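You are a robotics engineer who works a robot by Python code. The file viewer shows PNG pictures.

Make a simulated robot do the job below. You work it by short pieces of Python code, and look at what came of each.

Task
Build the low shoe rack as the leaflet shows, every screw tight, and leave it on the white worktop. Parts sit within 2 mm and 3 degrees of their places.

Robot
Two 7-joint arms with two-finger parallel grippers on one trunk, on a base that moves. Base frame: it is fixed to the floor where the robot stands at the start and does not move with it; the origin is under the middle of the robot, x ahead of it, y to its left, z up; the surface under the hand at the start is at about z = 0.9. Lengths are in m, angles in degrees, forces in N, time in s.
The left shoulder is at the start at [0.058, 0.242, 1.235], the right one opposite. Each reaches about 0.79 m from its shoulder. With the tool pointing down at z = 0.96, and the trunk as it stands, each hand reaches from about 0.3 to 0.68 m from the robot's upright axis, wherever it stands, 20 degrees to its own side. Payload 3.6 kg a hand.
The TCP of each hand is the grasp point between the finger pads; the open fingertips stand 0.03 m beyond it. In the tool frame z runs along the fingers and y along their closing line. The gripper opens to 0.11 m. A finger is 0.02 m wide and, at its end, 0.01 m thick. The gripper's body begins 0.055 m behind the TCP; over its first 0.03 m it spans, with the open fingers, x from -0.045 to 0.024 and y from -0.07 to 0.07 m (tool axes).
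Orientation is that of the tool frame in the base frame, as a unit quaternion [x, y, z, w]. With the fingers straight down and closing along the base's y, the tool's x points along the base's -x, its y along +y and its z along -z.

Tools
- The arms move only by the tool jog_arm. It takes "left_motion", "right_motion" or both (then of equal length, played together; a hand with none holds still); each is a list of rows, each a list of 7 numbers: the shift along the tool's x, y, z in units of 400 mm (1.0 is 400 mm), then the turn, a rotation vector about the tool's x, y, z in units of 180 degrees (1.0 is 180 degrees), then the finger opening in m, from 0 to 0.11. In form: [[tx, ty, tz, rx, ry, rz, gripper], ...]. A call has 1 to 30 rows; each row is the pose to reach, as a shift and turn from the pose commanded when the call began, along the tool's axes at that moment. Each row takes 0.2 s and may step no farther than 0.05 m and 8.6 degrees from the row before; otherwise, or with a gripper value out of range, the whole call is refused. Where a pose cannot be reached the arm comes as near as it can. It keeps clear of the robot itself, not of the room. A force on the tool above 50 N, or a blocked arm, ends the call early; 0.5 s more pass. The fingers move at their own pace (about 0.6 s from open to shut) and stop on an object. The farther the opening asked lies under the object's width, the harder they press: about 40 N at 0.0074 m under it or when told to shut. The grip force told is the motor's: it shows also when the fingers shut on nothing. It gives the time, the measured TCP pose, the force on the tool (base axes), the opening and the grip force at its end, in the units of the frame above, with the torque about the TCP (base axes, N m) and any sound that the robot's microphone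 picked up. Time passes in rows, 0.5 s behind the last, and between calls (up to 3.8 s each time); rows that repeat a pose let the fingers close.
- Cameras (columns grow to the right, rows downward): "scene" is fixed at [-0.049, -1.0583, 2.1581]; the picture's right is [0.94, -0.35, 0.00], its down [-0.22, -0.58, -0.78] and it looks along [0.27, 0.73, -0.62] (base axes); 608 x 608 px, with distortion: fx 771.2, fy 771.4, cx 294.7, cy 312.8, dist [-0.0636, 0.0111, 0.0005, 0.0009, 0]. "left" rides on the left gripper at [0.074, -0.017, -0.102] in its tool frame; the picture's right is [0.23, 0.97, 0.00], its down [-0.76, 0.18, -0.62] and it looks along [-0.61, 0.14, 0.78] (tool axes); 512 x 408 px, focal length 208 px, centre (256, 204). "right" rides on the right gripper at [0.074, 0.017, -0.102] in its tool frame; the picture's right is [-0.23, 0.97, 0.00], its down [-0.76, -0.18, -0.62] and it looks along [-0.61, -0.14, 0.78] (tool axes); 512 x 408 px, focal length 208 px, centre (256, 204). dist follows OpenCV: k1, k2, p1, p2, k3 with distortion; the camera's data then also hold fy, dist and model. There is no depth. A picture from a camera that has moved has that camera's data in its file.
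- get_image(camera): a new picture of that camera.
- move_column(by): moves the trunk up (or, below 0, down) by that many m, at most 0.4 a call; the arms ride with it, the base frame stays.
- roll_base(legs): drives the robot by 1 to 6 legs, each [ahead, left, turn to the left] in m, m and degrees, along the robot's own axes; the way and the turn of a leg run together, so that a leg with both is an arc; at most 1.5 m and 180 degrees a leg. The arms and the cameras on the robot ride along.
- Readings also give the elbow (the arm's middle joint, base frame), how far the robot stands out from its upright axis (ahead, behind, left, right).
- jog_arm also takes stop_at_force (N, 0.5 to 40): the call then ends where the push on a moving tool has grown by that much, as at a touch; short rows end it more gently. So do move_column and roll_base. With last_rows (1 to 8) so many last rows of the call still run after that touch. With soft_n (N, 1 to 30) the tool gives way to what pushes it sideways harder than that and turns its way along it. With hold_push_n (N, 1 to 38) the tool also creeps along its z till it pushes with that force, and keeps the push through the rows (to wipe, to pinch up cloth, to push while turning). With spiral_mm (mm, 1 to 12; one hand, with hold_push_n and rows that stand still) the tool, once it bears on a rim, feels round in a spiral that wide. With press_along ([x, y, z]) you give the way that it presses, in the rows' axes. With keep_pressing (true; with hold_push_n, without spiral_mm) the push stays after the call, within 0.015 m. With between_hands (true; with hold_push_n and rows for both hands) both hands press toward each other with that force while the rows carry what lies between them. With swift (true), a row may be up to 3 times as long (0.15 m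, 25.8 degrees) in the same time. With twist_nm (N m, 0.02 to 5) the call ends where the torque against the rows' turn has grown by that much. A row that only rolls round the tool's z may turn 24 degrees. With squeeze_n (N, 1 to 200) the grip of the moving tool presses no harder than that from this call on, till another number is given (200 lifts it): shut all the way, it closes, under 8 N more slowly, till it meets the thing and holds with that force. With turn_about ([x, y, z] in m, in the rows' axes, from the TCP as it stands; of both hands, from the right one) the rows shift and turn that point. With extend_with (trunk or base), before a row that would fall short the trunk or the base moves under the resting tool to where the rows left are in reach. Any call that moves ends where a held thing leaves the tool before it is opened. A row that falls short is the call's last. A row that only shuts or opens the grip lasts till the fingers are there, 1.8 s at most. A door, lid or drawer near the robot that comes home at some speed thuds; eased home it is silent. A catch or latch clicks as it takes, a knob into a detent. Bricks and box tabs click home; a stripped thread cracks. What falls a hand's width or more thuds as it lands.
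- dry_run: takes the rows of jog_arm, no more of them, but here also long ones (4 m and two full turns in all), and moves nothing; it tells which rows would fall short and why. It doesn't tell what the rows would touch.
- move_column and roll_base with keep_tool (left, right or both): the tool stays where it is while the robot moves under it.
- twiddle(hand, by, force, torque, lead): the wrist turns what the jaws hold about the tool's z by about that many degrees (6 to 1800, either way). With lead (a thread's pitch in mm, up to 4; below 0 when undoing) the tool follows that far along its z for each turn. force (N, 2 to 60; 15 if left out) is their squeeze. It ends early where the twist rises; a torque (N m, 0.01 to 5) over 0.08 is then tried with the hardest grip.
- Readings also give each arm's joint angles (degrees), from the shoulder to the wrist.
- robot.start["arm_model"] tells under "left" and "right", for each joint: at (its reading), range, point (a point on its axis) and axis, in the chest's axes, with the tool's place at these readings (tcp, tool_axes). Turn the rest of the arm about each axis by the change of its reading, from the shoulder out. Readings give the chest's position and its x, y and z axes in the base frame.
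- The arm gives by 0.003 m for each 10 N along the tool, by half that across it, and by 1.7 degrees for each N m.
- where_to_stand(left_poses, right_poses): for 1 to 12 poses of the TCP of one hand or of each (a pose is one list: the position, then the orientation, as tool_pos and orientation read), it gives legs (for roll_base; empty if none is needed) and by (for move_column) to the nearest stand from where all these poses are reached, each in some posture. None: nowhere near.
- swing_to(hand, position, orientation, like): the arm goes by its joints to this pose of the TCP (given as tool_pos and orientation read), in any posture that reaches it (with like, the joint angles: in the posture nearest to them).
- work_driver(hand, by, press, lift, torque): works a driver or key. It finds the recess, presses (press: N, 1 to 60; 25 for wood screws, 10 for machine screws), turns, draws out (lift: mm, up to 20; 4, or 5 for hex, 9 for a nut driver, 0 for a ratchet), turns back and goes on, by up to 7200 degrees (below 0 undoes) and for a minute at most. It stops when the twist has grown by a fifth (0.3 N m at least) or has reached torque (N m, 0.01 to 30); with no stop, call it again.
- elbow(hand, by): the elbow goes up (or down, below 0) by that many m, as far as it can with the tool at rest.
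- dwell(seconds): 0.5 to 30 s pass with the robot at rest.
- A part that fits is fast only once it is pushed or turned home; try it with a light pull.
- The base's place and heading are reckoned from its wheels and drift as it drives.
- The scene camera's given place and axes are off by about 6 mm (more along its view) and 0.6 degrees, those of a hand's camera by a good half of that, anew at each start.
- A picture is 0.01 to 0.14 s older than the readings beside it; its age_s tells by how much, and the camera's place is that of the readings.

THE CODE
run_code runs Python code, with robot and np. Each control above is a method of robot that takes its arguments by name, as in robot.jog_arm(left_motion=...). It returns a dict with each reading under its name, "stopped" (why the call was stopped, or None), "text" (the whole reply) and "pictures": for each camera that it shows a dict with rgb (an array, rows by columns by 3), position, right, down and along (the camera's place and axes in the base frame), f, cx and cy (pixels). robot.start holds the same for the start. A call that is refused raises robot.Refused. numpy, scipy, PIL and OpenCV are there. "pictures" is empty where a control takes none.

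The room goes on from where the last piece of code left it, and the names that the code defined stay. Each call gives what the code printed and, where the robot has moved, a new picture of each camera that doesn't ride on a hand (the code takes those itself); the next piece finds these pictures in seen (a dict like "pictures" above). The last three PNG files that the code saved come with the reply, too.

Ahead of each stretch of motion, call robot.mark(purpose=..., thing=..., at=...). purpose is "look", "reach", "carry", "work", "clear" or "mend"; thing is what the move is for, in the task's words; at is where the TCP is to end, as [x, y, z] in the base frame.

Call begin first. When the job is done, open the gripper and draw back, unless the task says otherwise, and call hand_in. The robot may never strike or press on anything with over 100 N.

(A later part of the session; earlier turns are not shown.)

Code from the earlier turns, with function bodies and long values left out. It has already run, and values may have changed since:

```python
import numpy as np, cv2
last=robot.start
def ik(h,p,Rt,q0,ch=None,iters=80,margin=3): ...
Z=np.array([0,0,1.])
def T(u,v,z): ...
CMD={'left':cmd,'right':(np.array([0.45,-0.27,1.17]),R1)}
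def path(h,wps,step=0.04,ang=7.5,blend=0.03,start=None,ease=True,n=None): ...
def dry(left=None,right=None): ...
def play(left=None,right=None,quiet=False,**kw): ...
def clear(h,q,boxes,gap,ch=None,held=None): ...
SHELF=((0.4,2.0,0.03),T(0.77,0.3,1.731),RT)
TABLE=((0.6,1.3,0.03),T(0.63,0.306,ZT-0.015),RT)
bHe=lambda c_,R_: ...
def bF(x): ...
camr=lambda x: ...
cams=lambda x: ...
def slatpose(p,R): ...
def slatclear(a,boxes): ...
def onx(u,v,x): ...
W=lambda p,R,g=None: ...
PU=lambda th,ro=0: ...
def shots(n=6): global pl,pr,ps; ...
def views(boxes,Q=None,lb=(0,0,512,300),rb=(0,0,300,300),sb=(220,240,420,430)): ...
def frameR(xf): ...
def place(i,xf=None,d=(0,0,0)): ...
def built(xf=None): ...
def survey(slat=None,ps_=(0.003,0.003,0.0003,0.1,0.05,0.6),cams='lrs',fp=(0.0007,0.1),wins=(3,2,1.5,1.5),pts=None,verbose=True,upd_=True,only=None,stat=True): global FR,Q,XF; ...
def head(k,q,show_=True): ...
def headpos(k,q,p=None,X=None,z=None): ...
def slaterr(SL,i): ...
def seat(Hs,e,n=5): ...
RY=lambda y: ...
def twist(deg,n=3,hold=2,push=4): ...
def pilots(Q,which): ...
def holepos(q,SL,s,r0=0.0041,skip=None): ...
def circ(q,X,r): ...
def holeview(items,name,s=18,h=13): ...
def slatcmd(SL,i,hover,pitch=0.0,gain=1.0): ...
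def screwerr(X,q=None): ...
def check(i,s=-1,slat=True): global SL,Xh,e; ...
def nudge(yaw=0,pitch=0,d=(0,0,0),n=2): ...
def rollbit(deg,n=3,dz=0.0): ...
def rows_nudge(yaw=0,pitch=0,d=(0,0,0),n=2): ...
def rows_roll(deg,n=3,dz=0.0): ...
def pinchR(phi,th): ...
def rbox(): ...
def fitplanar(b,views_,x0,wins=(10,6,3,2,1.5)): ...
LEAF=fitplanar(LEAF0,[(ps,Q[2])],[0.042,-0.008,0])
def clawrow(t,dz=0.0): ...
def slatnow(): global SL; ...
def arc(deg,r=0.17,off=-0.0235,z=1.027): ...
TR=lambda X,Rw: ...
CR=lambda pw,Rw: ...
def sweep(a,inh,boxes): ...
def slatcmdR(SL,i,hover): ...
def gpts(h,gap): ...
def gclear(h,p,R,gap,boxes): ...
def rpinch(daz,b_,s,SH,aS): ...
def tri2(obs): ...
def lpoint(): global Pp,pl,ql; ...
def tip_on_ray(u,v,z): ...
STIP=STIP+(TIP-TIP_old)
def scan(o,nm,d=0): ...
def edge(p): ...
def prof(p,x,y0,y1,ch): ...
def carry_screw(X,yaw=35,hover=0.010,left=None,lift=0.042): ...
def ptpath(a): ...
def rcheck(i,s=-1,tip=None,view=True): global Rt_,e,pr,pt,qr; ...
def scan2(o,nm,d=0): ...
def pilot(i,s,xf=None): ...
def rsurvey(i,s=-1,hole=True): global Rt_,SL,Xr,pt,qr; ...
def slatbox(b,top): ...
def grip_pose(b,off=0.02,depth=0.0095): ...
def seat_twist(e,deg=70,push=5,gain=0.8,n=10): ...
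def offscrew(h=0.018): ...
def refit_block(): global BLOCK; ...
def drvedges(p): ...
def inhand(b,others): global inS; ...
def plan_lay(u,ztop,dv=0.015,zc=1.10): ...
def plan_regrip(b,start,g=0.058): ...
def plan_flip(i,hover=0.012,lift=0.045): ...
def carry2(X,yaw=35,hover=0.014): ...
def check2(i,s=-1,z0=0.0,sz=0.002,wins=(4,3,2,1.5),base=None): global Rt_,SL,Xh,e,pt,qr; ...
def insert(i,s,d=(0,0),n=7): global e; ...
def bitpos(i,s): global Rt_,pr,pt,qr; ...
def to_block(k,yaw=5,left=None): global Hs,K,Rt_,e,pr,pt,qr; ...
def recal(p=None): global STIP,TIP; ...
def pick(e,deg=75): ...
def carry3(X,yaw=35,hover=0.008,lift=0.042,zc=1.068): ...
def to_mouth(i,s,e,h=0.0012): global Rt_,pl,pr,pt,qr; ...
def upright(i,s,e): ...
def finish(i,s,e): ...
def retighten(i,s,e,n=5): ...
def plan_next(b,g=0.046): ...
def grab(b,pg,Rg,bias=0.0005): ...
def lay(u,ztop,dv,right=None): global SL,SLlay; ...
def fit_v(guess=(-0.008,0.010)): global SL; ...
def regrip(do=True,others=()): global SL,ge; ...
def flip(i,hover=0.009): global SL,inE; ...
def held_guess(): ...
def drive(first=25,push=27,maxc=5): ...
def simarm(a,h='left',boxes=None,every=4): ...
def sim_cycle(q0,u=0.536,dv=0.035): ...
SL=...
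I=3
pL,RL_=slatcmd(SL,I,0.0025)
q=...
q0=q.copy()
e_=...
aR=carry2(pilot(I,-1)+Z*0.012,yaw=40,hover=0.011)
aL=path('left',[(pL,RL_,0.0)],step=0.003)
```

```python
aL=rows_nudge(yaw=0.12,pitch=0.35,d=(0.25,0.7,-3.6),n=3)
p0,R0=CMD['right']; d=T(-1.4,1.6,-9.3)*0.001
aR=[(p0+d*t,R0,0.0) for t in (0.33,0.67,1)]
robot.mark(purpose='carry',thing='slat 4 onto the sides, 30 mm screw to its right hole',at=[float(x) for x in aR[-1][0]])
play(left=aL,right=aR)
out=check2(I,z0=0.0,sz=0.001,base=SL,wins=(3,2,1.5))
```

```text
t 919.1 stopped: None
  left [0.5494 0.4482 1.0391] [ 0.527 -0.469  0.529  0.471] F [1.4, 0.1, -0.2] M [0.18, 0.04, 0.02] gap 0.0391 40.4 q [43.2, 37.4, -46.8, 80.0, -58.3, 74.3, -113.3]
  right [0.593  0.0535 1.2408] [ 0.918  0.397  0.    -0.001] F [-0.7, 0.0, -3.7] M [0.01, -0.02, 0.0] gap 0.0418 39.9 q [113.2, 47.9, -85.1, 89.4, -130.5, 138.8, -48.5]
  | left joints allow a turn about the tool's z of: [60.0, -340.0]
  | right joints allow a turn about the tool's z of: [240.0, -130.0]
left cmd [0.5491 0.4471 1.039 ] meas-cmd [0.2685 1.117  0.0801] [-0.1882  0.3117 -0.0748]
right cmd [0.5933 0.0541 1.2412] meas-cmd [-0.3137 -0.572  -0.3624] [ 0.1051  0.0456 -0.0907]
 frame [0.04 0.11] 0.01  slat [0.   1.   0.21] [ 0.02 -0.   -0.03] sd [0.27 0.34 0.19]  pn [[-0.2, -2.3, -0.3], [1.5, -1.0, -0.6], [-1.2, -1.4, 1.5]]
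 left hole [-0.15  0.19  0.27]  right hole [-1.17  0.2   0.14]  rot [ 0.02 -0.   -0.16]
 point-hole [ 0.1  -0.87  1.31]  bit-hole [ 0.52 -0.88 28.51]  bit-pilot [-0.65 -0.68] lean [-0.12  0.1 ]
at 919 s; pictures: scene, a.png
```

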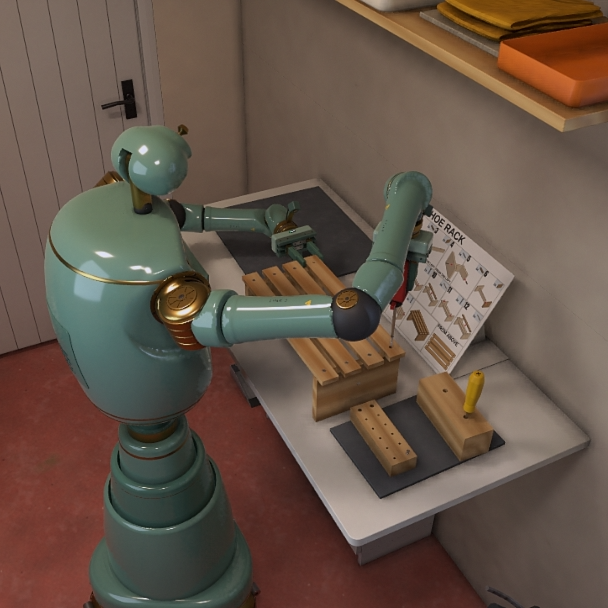

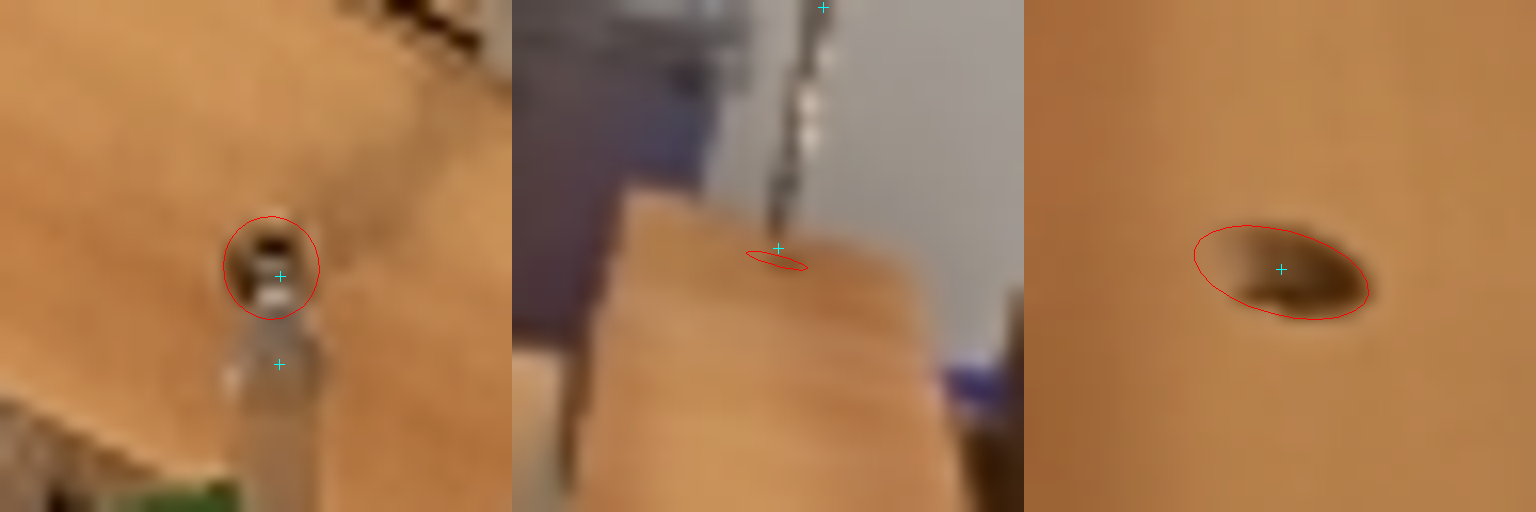

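```python
aL=rows_nudge(yaw=0.2,pitch=0.1,d=(0.1,0,-1.2),n=2)
p0,R0=CMD['right']; d=T(0.9,0.7,0)*0.001
aR=[(p0+d*t,R0,0.0) for t in (0.5,1)]
play(left=aL,right=aR)
out=check2(I,z0=0.0,sz=0.0007,base=SL,wins=(3,2,1.5))
```

```text
t 919.9 stopped: None
  left [0.549 0.448 1.039] [ 0.528 -0.467  0.532  0.469] F [1.4, -0.5, 5.0] M [0.07, 0.07, 0.03] gap 0.0391 39.6 q [42.8, 37.6, -46.6, 80.5, -58.1, 73.5, -113.0]
  right [0.5942 0.0544 1.2409] [ 0.918  0.397  0.    -0.001] F [0.5, -0.1, -4.0] M [-0.01, 0.01, 0.0] gap 0.0418 39.8 q [113.2, 47.6, -85.2, 89.0, -130.6, 138.8, -48.6]
  | left joints allow a turn about the tool's z of: [60.0, -340.0]
  | right joints allow a turn about the tool's z of: [240.0, -130.0]
left cmd [0.5491 0.4471 1.0379] meas-cmd [-0.1129  0.9195  1.1207] [-0.3967  0.1781  0.1827]
right cmd [0.5941 0.0549 1.2412] meas-cmd [ 0.0755 -0.4736 -0.2624] [ 0.1051  0.0456 -0.0907]
 frame [ 0.08 -0.01] -0.039  slat [ 1.45 -0.07  0.3 ] [-0.01  0.    0.42] sd [0.27 0.31 0.19]  pn [[0.6, -1.3, 1.3], [-0.6, -0.9, 1.3], [-1.1, -1.2, 1.3]]
 left hole [-0.24  0.2   0.26]  right hole [1.66 0.21 0.33]  rot [-0.01  0.    0.3 ]
 point-hole [-1.18  0.    2.9 ]  bit-hole [-0.83  0.03 30.1 ]  bit-pilot [0.83 0.22] lean [0.01 0.03]
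at 920 s; pictures: scene, a.png
```

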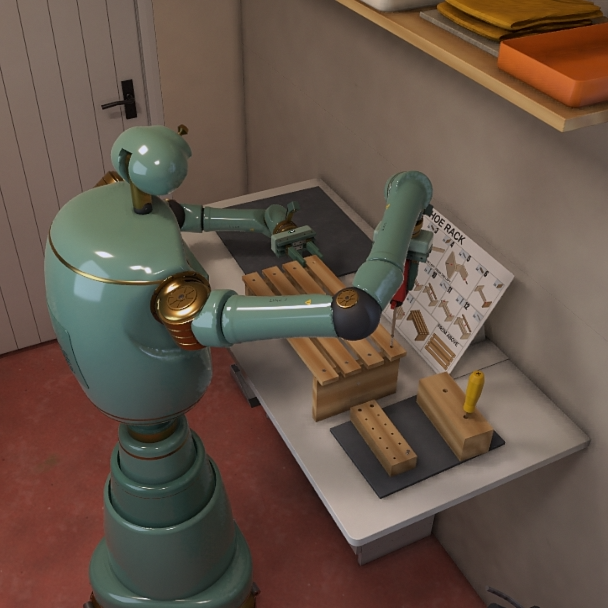

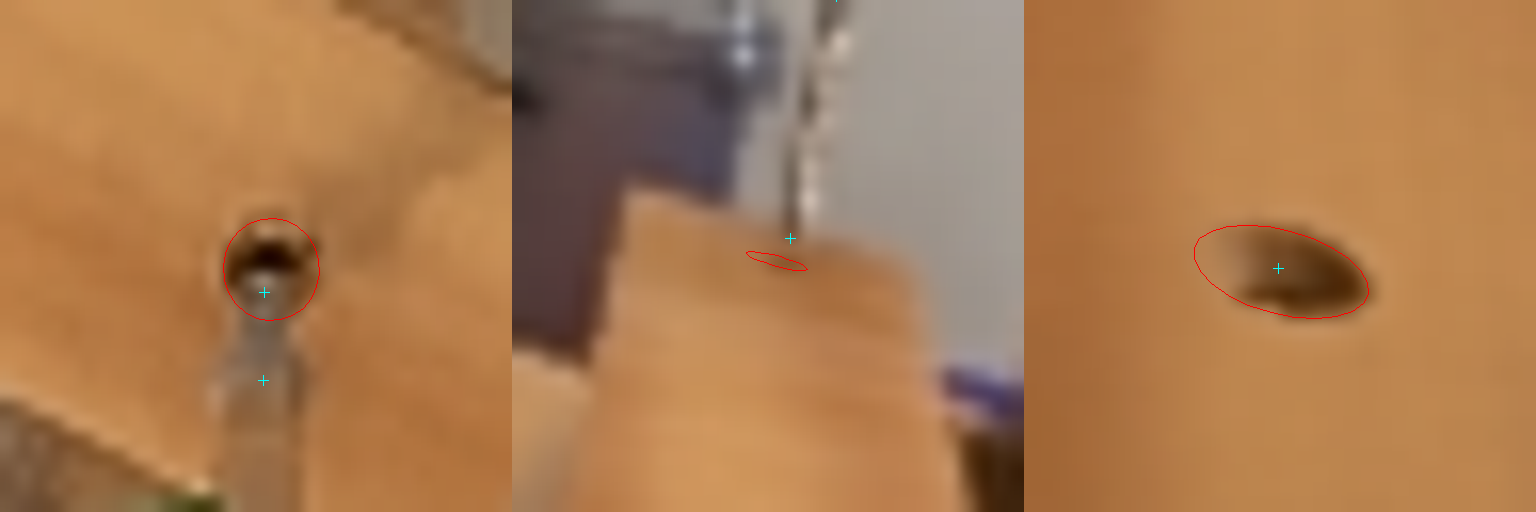

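```python
aL=rows_nudge(yaw=-0.17,pitch=0.0,d=(0.1,0,0),n=2)
play(left=aL)
out=check2(I,z0=0.0,sz=0.0007,base=SL,wins=(3,2,1.5))
```

```text
t 920.5 stopped: None
  left [0.5489 0.448  1.039 ] [ 0.528 -0.468  0.531  0.469] F [1.2, -0.3, 2.6] M [-0.02, 0.04, 0.0] gap 0.0391 40.0 q [42.8, 37.6, -46.6, 80.6, -58.2, 73.5, -112.9]
  | left joints allow a turn about the tool's z of: [60.0, -340.0]
left cmd [0.5493 0.4471 1.0379] meas-cmd [-0.4124  0.8958  1.1207] [-0.2818  0.1855  0.2387]
 frame [-0.03 -0.07] -0.008  slat [0.09 0.04 0.22] [ 0.02 -0.    0.08] sd [0.27 0.31 0.19]  pn [[0.6, -1.4, 1.3], [-0.4, -0.8, 2.0], [-1.2, -1.3, 1.4]]
 left hole [-0.4   0.33  0.27]  right hole [2.07 0.34 0.16]  rot [ 0.02 -0.    0.39]
 point-hole [-1.5   0.33  3.5 ]  bit-hole [-1.14  0.34 30.7 ]  bit-pilot [0.94 0.66] lean [-0.    0.05]
at 921 s; pictures: scene, a.png
```

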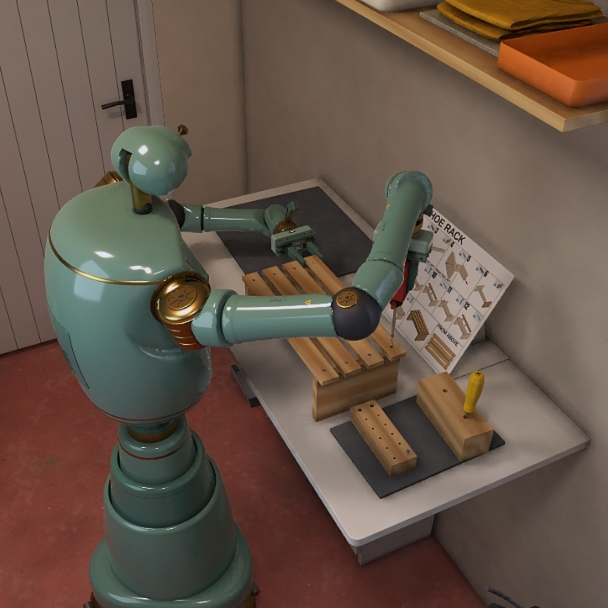

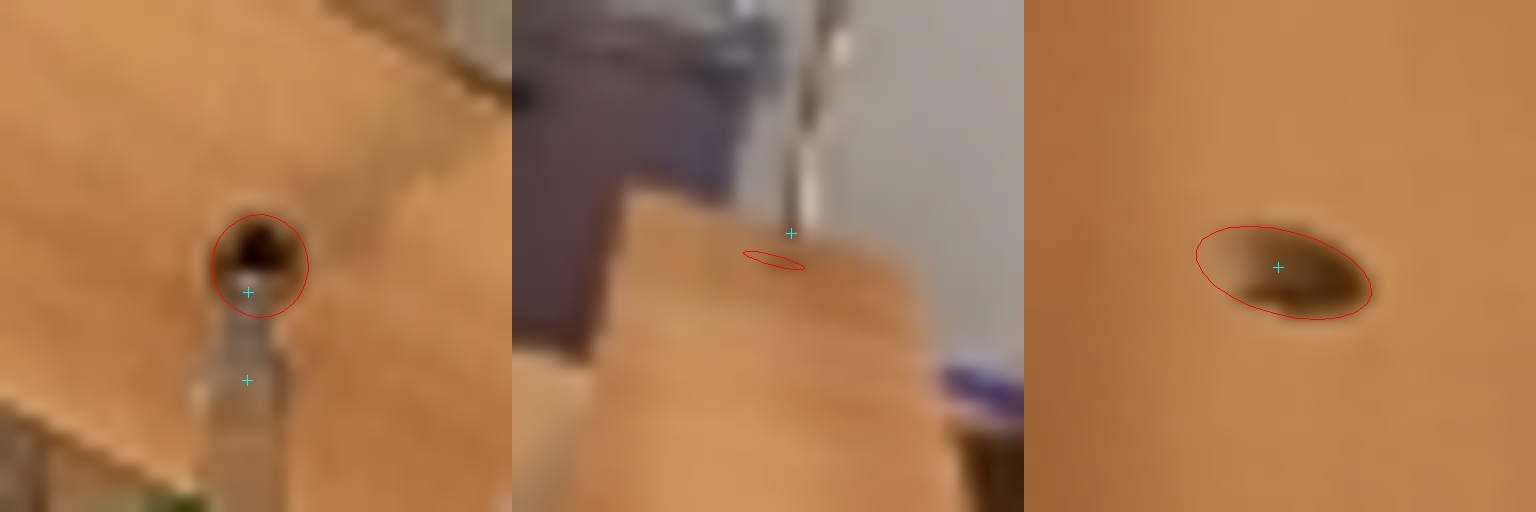

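```python
aL=rows_nudge(yaw=-0.35,pitch=0.0,d=(0.2,-0.1,0),n=2)
play(left=aL)
out=check2(I,z0=0.0,sz=0.0007,base=SL,wins=(3,2,1.5))
```

```text
t 921.4 stopped: None
  left [0.5491 0.4479 1.039 ] [ 0.525 -0.47   0.53   0.472] F [-1.3, -0.3, 3.7] M [0.04, 0.15, -0.01] gap 0.0391 39.9 q [43.3, 37.3, -46.9, 79.7, -58.3, 74.6, -113.6]
  | left joints allow a turn about the tool's z of: [60.0, -340.0]
left cmd [0.5497 0.4471 1.0379] meas-cmd [-0.6292  0.8475  1.1207] [-0.4481  0.1198  0.07  ]
 frame [0.05 0.17] 0.025  slat [-2.03  0.09  0.45] [-0.02 -0.02 -0.62] sd [0.27 0.33 0.19]  pn [[-0.2, -2.0, 0.7], [-0.4, -0.7, 1.5], [-1.2, -1.4, 1.6]]
 left hole [-0.44  0.2   0.39]  right hole [-2.05  0.21  0.51]  rot [-0.02 -0.02 -0.25]
 point-hole [2.18 0.44 3.08]  bit-hole [ 2.53  0.46 30.28]  bit-pilot [0.48 0.68] lean [0.02 0.05]
at 921 s; pictures: scene, a.png
```

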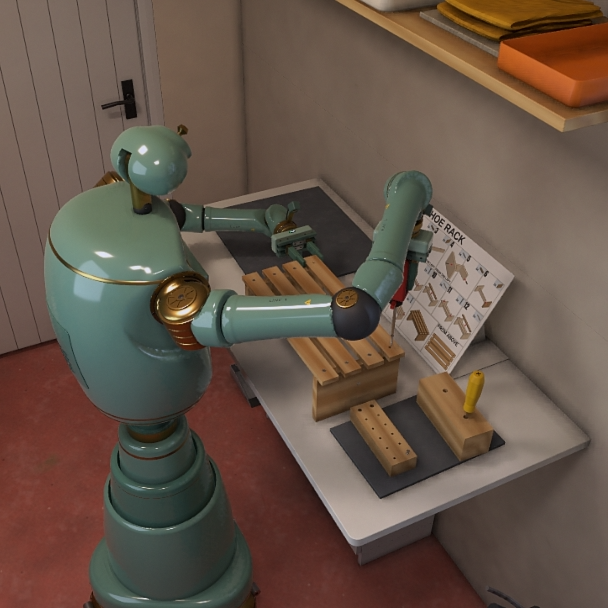

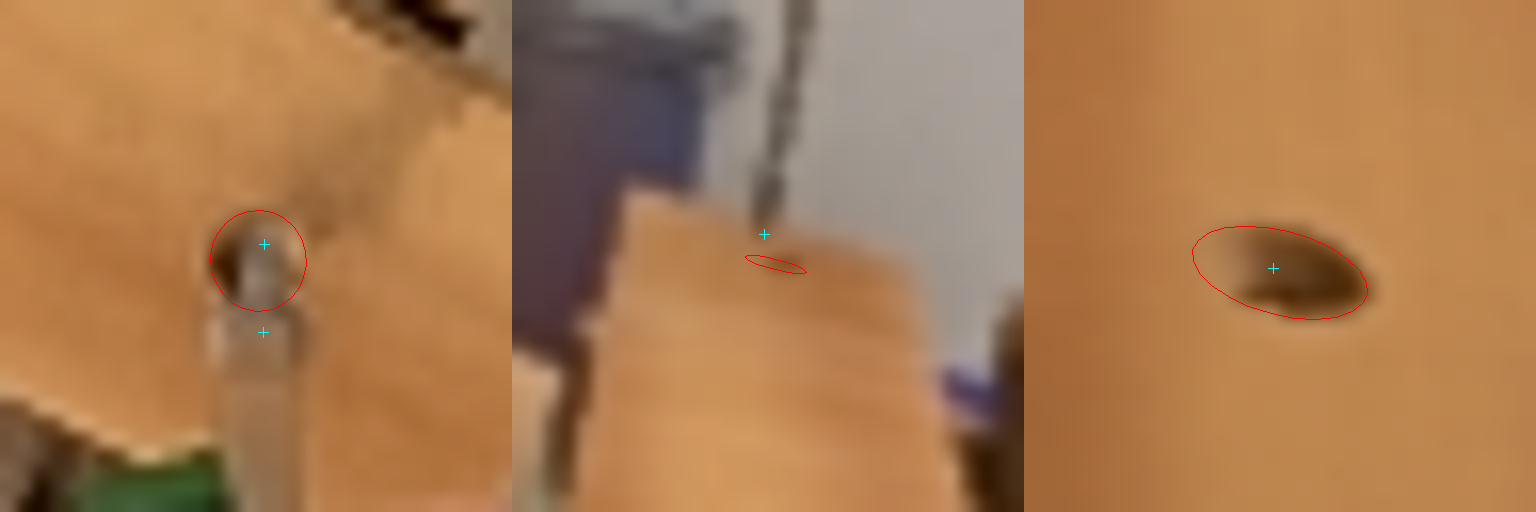

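```python
aL=rows_nudge(yaw=0.17,pitch=0.2,d=(0.3,0,0),n=3)
play(left=aL)
out=check2(I,z0=0.0,sz=0.0007,base=SL,wins=(3,2,1.5))
```

```text
t 922.3 stopped: None
  left [0.5491 0.4482 1.0391] [ 0.526 -0.47   0.531  0.47 ] F [1.0, -0.5, 4.5] M [0.04, 0.14, 0.05] gap 0.0391 40.2 q [43.1, 37.4, -46.8, 79.9, -58.3, 74.4, -113.5]
  | left joints allow a turn about the tool's z of: [60.0, -340.0]
left cmd [0.5499 0.4471 1.038 ] meas-cmd [-0.8269  1.1242  1.1021] [-0.5265 -0.013   0.1292]
 frame [ 0.04 -0.04] 0.006  slat [0.43 0.06 0.35] [ 0.02 -0.05  0.03] sd [0.27 0.31 0.19]  pn [[0.0, -1.6, -0.4], [-0.5, -1.0, 1.3], [-1.2, -1.4, 1.6]]
 left hole [-0.14  0.3   0.42]  right hole [-1.57  0.3   0.27]  rot [ 0.02 -0.05 -0.23]
 point-hole [ 2.08 -0.37  2.62]  bit-hole [ 2.44 -0.35 29.82]  bit-pilot [ 0.87 -0.04] lean [-0.01  0.04]
at 922 s; pictures: scene, a.png
```

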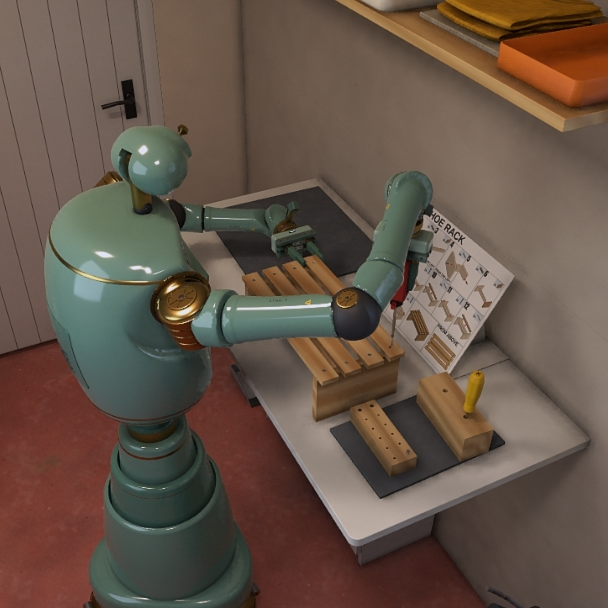

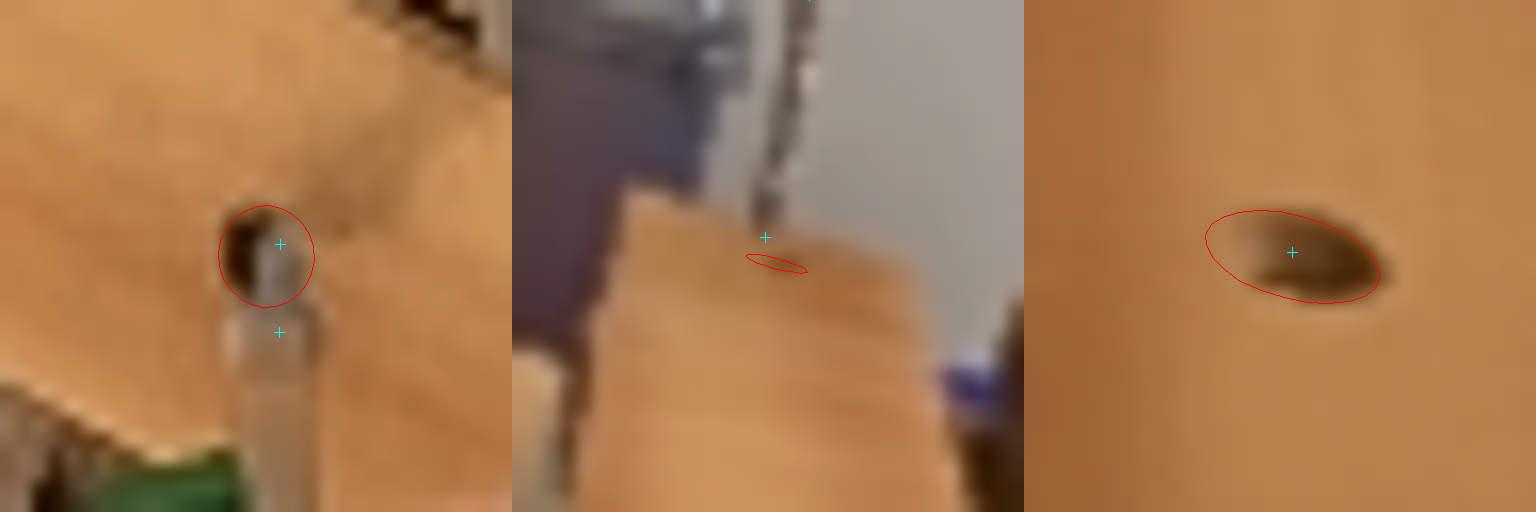

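```python
aL=rows_nudge(yaw=0.11,pitch=0.0,d=(0.3,-0.1,0),n=2)
play(left=aL)
out=check2(I,z0=0.0,sz=0.0007,base=SL,wins=(3,2,1.5))
```

```text
t 922.8 stopped: None
  left [0.5494 0.4482 1.0392] [ 0.525 -0.471  0.53   0.47 ] F [0.1, -0.8, 1.2] M [-0.37, -0.01, 0.08] gap 0.0391 40.4 q [43.3, 37.4, -46.9, 79.9, -58.5, 74.4, -113.4]
  | left joints allow a turn about the tool's z of: [60.0, -340.0]
left cmd [0.5502 0.447  1.038 ] meas-cmd [-0.7718  1.1958  1.2021] [-0.4656 -0.0671 -0.1491]
 frame [-0.06 -0.08] 0.007  slat [0.03 0.01 0.41] [ 0.03 -0.05 -0.02] sd [0.27 0.31 0.19]  pn [[0.1, -1.1, -0.3], [-0.4, -1.0, 1.6], [-1.2, -1.5, 1.6]]
 left hole [0.05 0.38 0.51]  right hole [-1.58  0.38  0.31]  rot [ 0.03 -0.05 -0.26]
 point-hole [2.26 0.03 2.96]  bit-hole [ 2.62  0.05 30.16]  bit-pilot [1.04 0.44] lean [-0.01  0.04]
at 923 s; pictures: scene, a.png
```

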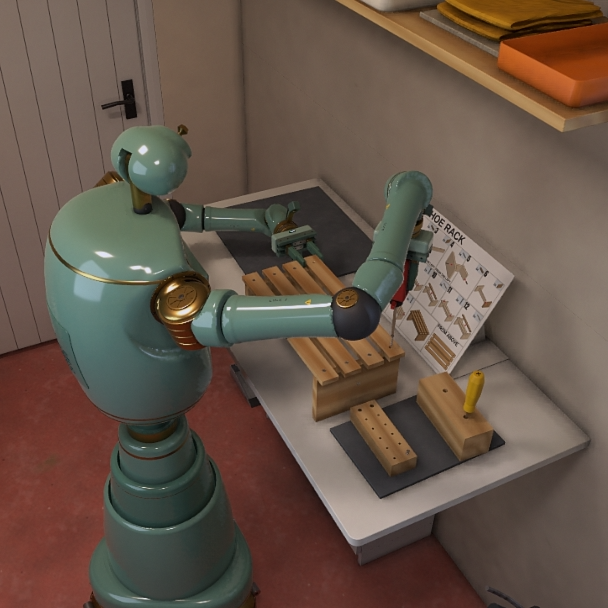

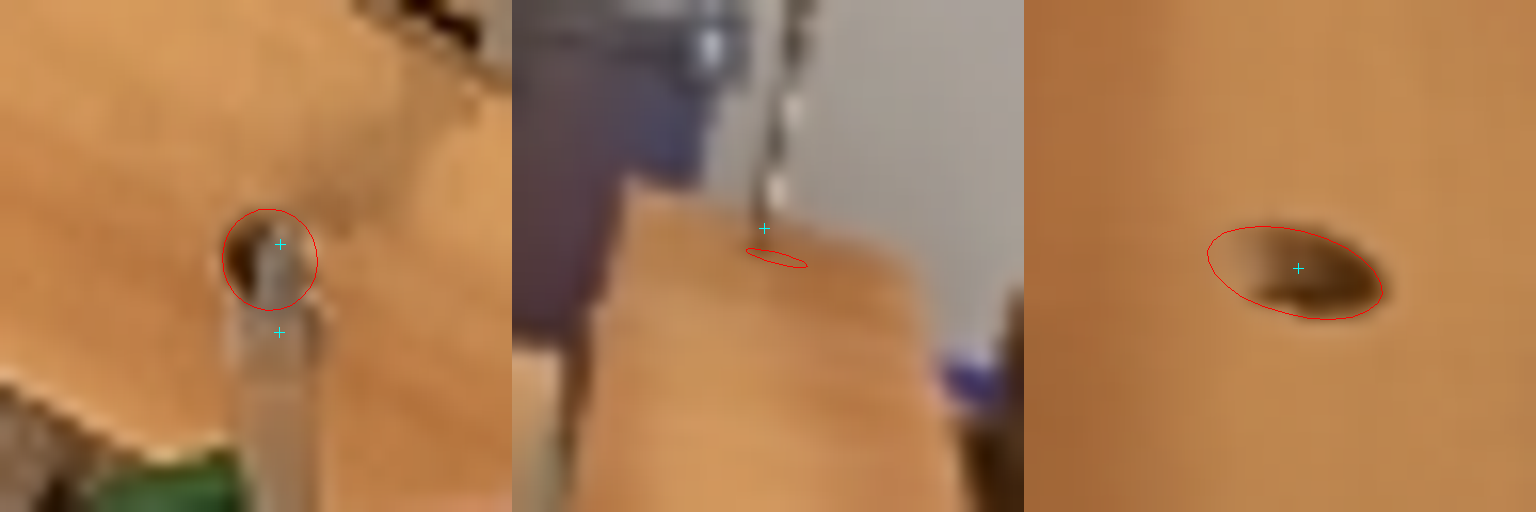

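```python
aL=rows_nudge(yaw=0.25,pitch=0.0,d=(0.0,-0.1,0),n=3)
play(left=aL)
out=check2(I,z0=0.0,sz=0.0007,base=SL,wins=(3,2,1.5))
```

```text
t 923.5 stopped: None
  left [0.5481 0.4494 1.0393] [ 0.528 -0.467  0.532  0.469] F [0.5, -0.6, 5.4] M [0.05, 0.12, 0.01] gap 0.0391 39.8 q [43.1, 37.5, -46.7, 80.1, -58.3, 73.8, -112.9]
  | left joints allow a turn about the tool's z of: [60.0, -340.0]
left cmd [0.55   0.4469 1.038 ] meas-cmd [-1.9364  2.513   1.3021] [-0.5951  0.1525  0.1731]
 frame [-0.   -0.04] -0.0  slat [2.35 0.29 0.38] [-0.03 -0.01  0.58] sd [0.27 0.31 0.19]  pn [[-0.6, -1.1, 1.2], [-0.4, -1.1, 1.5], [-1.1, -1.4, 1.4]]
 left hole [0.57 0.72 0.29]  right hole [2.59 0.73 0.47]  rot [-0.03 -0.01  0.32]
 point-hole [-2.15 -0.19  2.93]  bit-hole [-1.8  -0.16 30.13]  bit-pilot [0.8  0.55] lean [0.03 0.03]
at 924 s; pictures: scene, a.png
```

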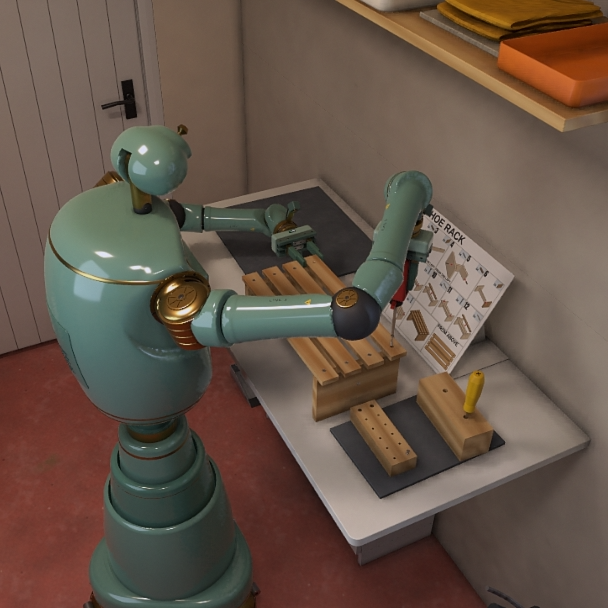

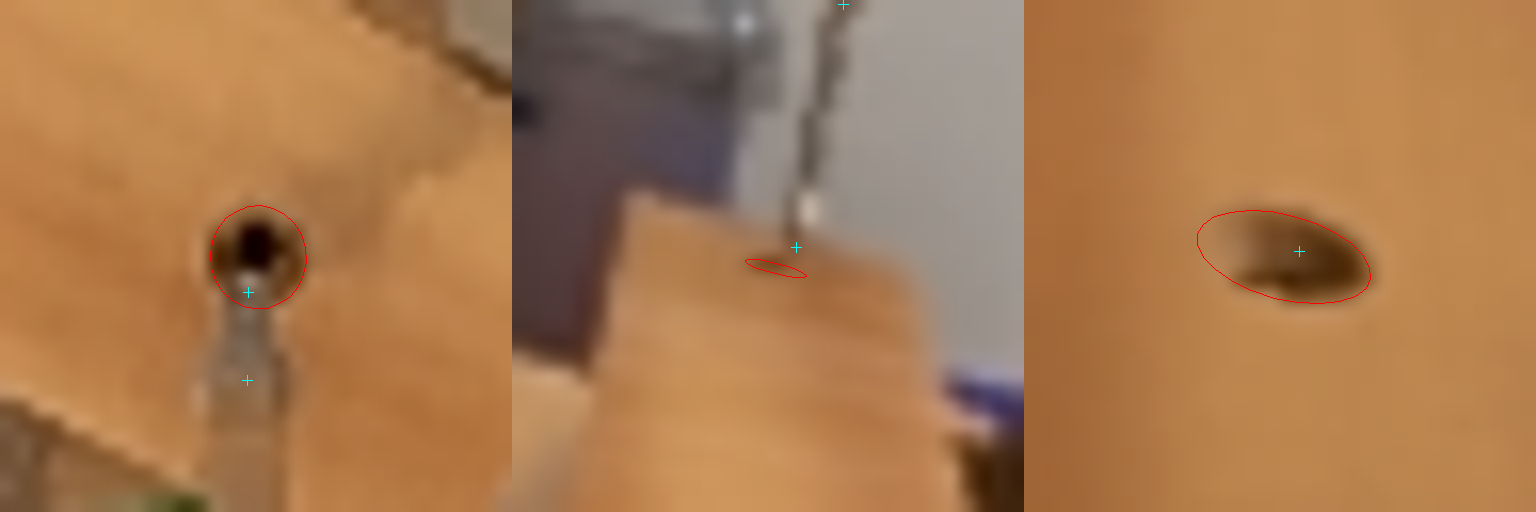

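```python
aL=rows_nudge(yaw=-0.42,pitch=0.0,d=(0.0,-0.4,0),n=1)
play(left=aL)
out=check2(I,z0=0.0,sz=0.0007,base=SL,wins=(3,2,1.5))
```

```text
t 924.1 stopped: None
  left [0.5485 0.4493 1.0393] [ 0.527 -0.47   0.528  0.471] F [-1.9, 2.5, 3.6] M [0.06, 0.01, -0.04] gap 0.0391 39.6 q [43.6, 37.2, -47.0, 79.5, -58.5, 74.7, -113.4]
  | left joints allow a turn about the tool's z of: [60.0, -340.0]
left cmd [0.5503 0.4465 1.038 ] meas-cmd [-1.8314  2.7816  1.3021] [-0.3708  0.2834  0.0219]
 frame [0.11 0.02] -0.027  slat [-1.07 -0.11  0.37] [ 0.01 -0.02 -0.58] sd [0.28 0.32 0.19]  pn [[0.5, -1.0, 0.3], [-0.8, -1.0, 0.9], [-1.2, -1.4, 1.6]]
 left hole [1.14 0.62 0.4 ]  right hole [-0.32  0.62  0.35]  rot [ 0.01 -0.02 -0.23]
 point-hole [ 0.35 -0.38  2.26]  bit-hole [ 0.71 -0.34 29.46]  bit-pilot [0.39 0.29] lean [-0.  0.]
at 924 s; pictures: scene, a.png
```

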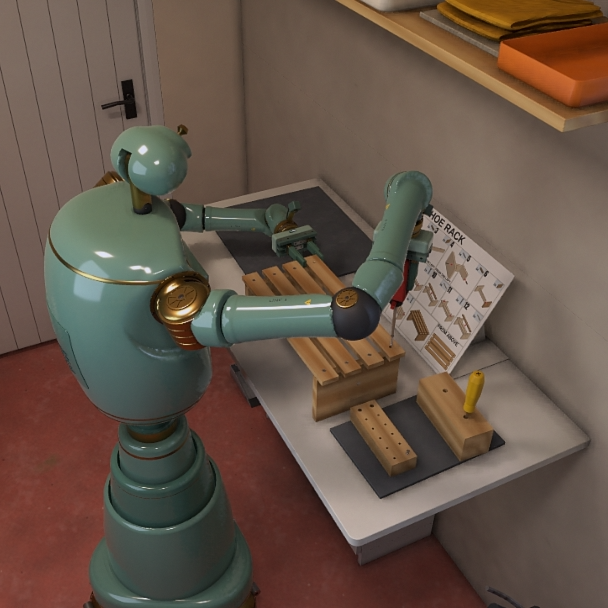

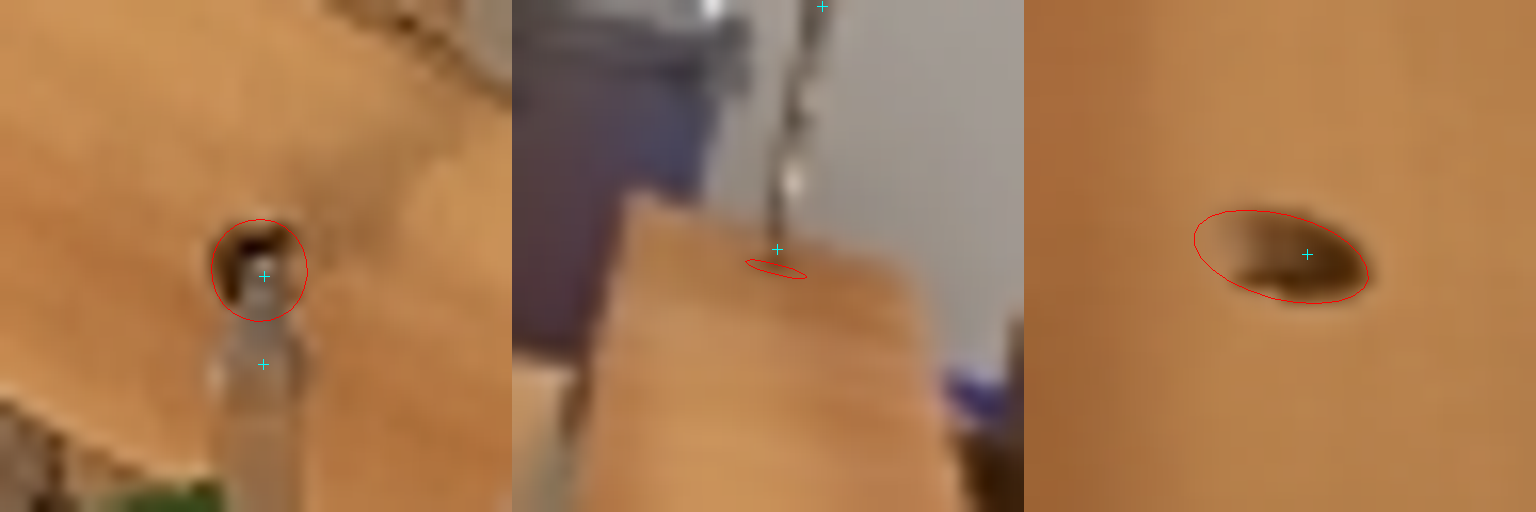

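```python
e=insert(I,-1,(-0.2,0.0))
```

```text
None [0.0, -0.3, -3.1]
  CMD re-estimated
t 926.6 stopped: None
  right [0.5943 0.0559 1.2239] [ 0.918  0.397  0.001 -0.001] F [0.1, 0.2, 1.9] M [0.07, -0.02, 0.02] gap 0.0418 39.5 q [110.4, 48.5, -84.0, 90.9, -130.4, 136.4, -46.2]
  | right joints allow a turn about the tool's z of: [240.0, -130.0]
right cmd [0.5942 0.0554 1.2233] meas-cmd [0.0832 0.4834 0.5855] [ 0.1507 -0.0596 -0.0907]
  pose fix [ 0.2823 -0.6581  1.6464] [ 0.0064 -0.0216  0.0962]
 bit over slat top, from pilot [ 0.19  2.28 13.26] lean [0.07 0.24]
at 927 s; pictures: scene, a.png
```

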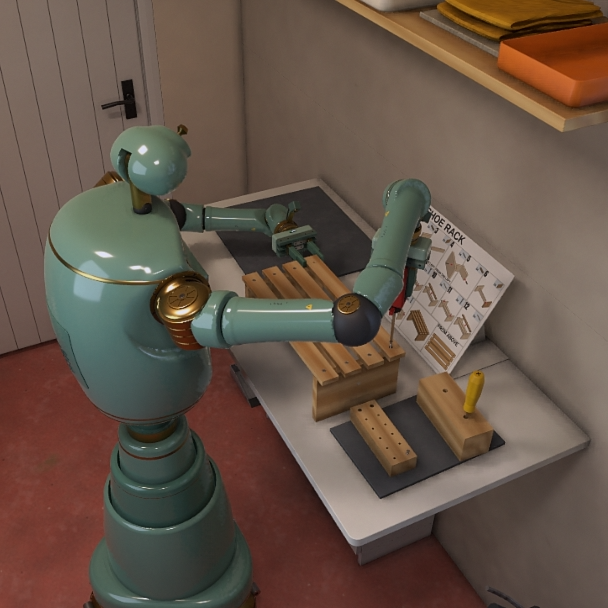

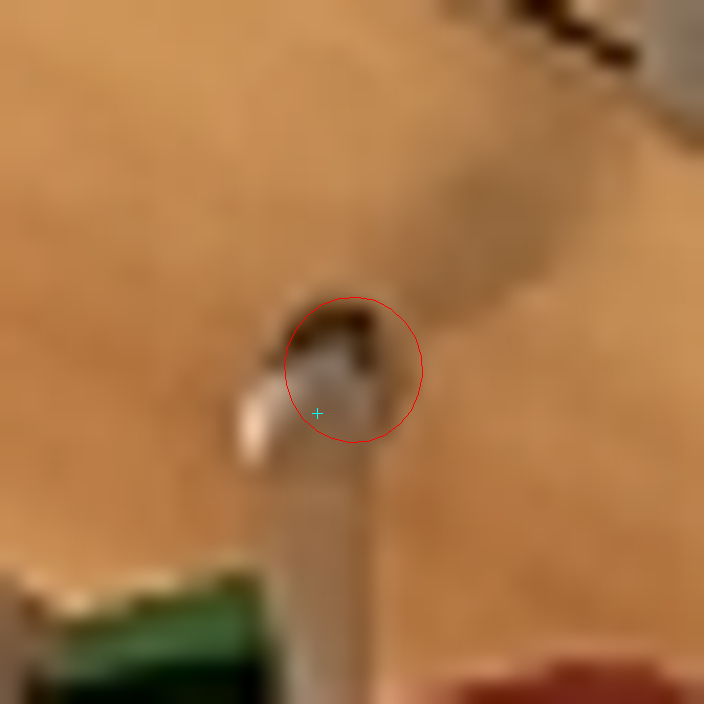

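```python
e=upright(I,-1,e); e0=e.copy()
out=check2(I,z0=0.0,sz=0.0007,base=SL,wins=(3,2,1.5))
```

```text
CMD re-estimated
  pose fix [ 0.9943 -1.5462  1.6341] [ 0.04   -0.0237  0.0455]
 bit over slat top, from pilot [ 0.14  0.21 12.94] lean [-0.01  0.24]
 frame [-0.06  0.41] 0.024  slat [-0.51 -0.08  0.18] [ 0.04 -0.03  0.05] sd [0.27 0.35 0.18]  pn [[0.1, -0.7, 0.3], [0.4, -1.5, 0.9], [-1.1, -1.1, 1.5]]
 left hole [0.62 0.1  0.3 ]  right hole [-0.7   0.1   0.05]  rot [ 0.04 -0.03 -0.21]
 point-hole [  0.11  -0.44 -14.99]  bit-hole [ 0.48 -0.49 12.21]  bit-pilot [-0.22 -0.39] lean [-0.01  0.19]
at 927 s; pictures: scene, a.png
```

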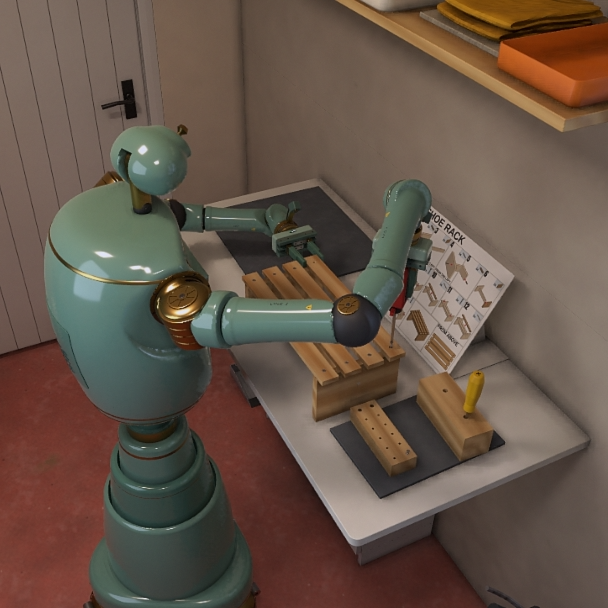

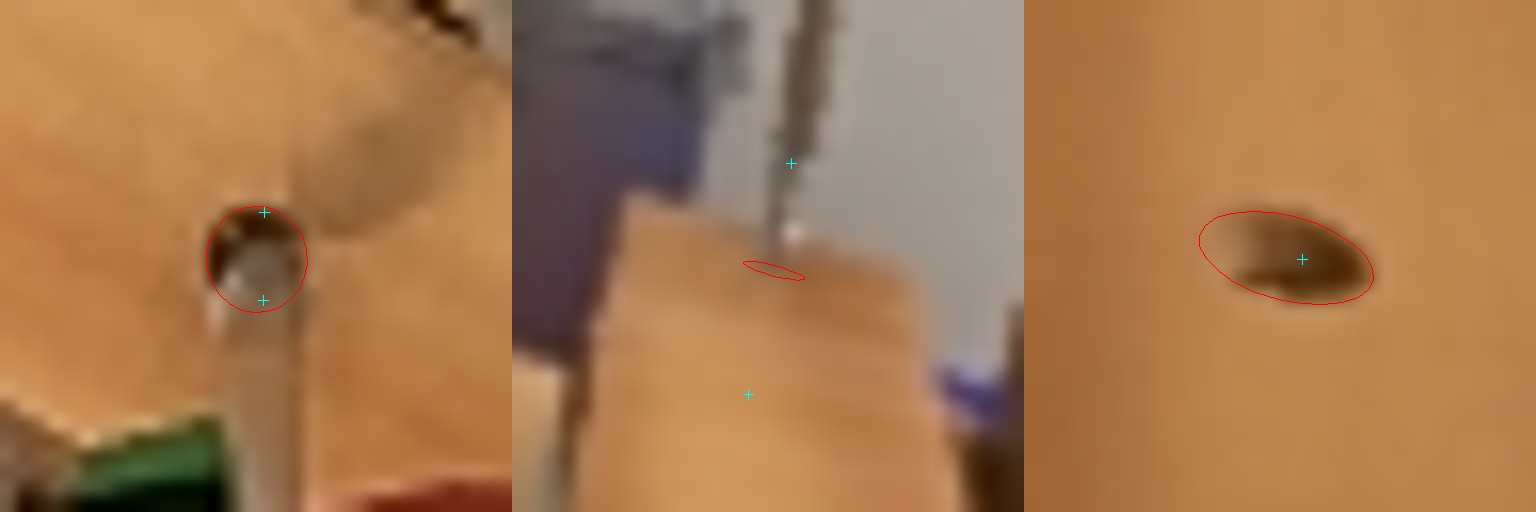

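```python
d=finish(I,-1,e0); print(d)
out=check2(I,z0=0.0,sz=0.0005,base=SL,wins=(3,2,1.5))
```

```text
CMD re-estimated
  t 932.7 z 1.2095 sunk 15.3 F [-0.3, -1.7, 22.0] M [-0.22, 0.0, 0.44] left F [0.7, -1.1, 2.9] [-0.22, 0.02, 0.13] []
  CMD re-estimated
  t 933.7 z 1.2088 sunk 16.0 F [0.0, -0.8, 25.0] M [-0.24, -0.04, 0.72] left F [0.2, -0.7, 3.7] [0.03, 0.08, 0.1] []
t 935.5 stopped: None
  right [0.5937 0.0527 1.2174] [ 0.918  0.397  0.    -0.001] F [-0.4, -0.6, -2.5] M [0.0, 0.0, 0.03] gap 0.0418 39.8 q [109.8, 49.0, -84.3, 91.4, -130.1, 135.4, -45.6]
  | right joints allow a turn about the tool's z of: [240.0, -130.0]
right cmd [0.5923 0.0546 1.2231] meas-cmd [ 1.3974 -1.8987 -5.6545] [ 0.1051  0.0456 -0.0907]
0.016000000000000014
 frame [0.05 0.36] -0.05  slat [-0.44  0.22  0.14] [ 0.02 -0.01  0.04] sd [0.27 0.36 0.18]  pn [[-0.4, -1.9, -0.6], [-0.3, -0.7, 1.2], [-1.1, -0.7, 1.5]]
 left hole [-0.16  0.03  0.21]  right hole [-0.89  0.03  0.06]  rot [ 0.02 -0.01 -0.11]
 point-hole [  0.7  -0.7 -21.1]  bit-hole [ 1.06 -0.69  6.1 ]  bit-pilot [ 0.18 -0.66] lean [-0.01  0.06]
at 936 s; pictures: scene, a.png
```

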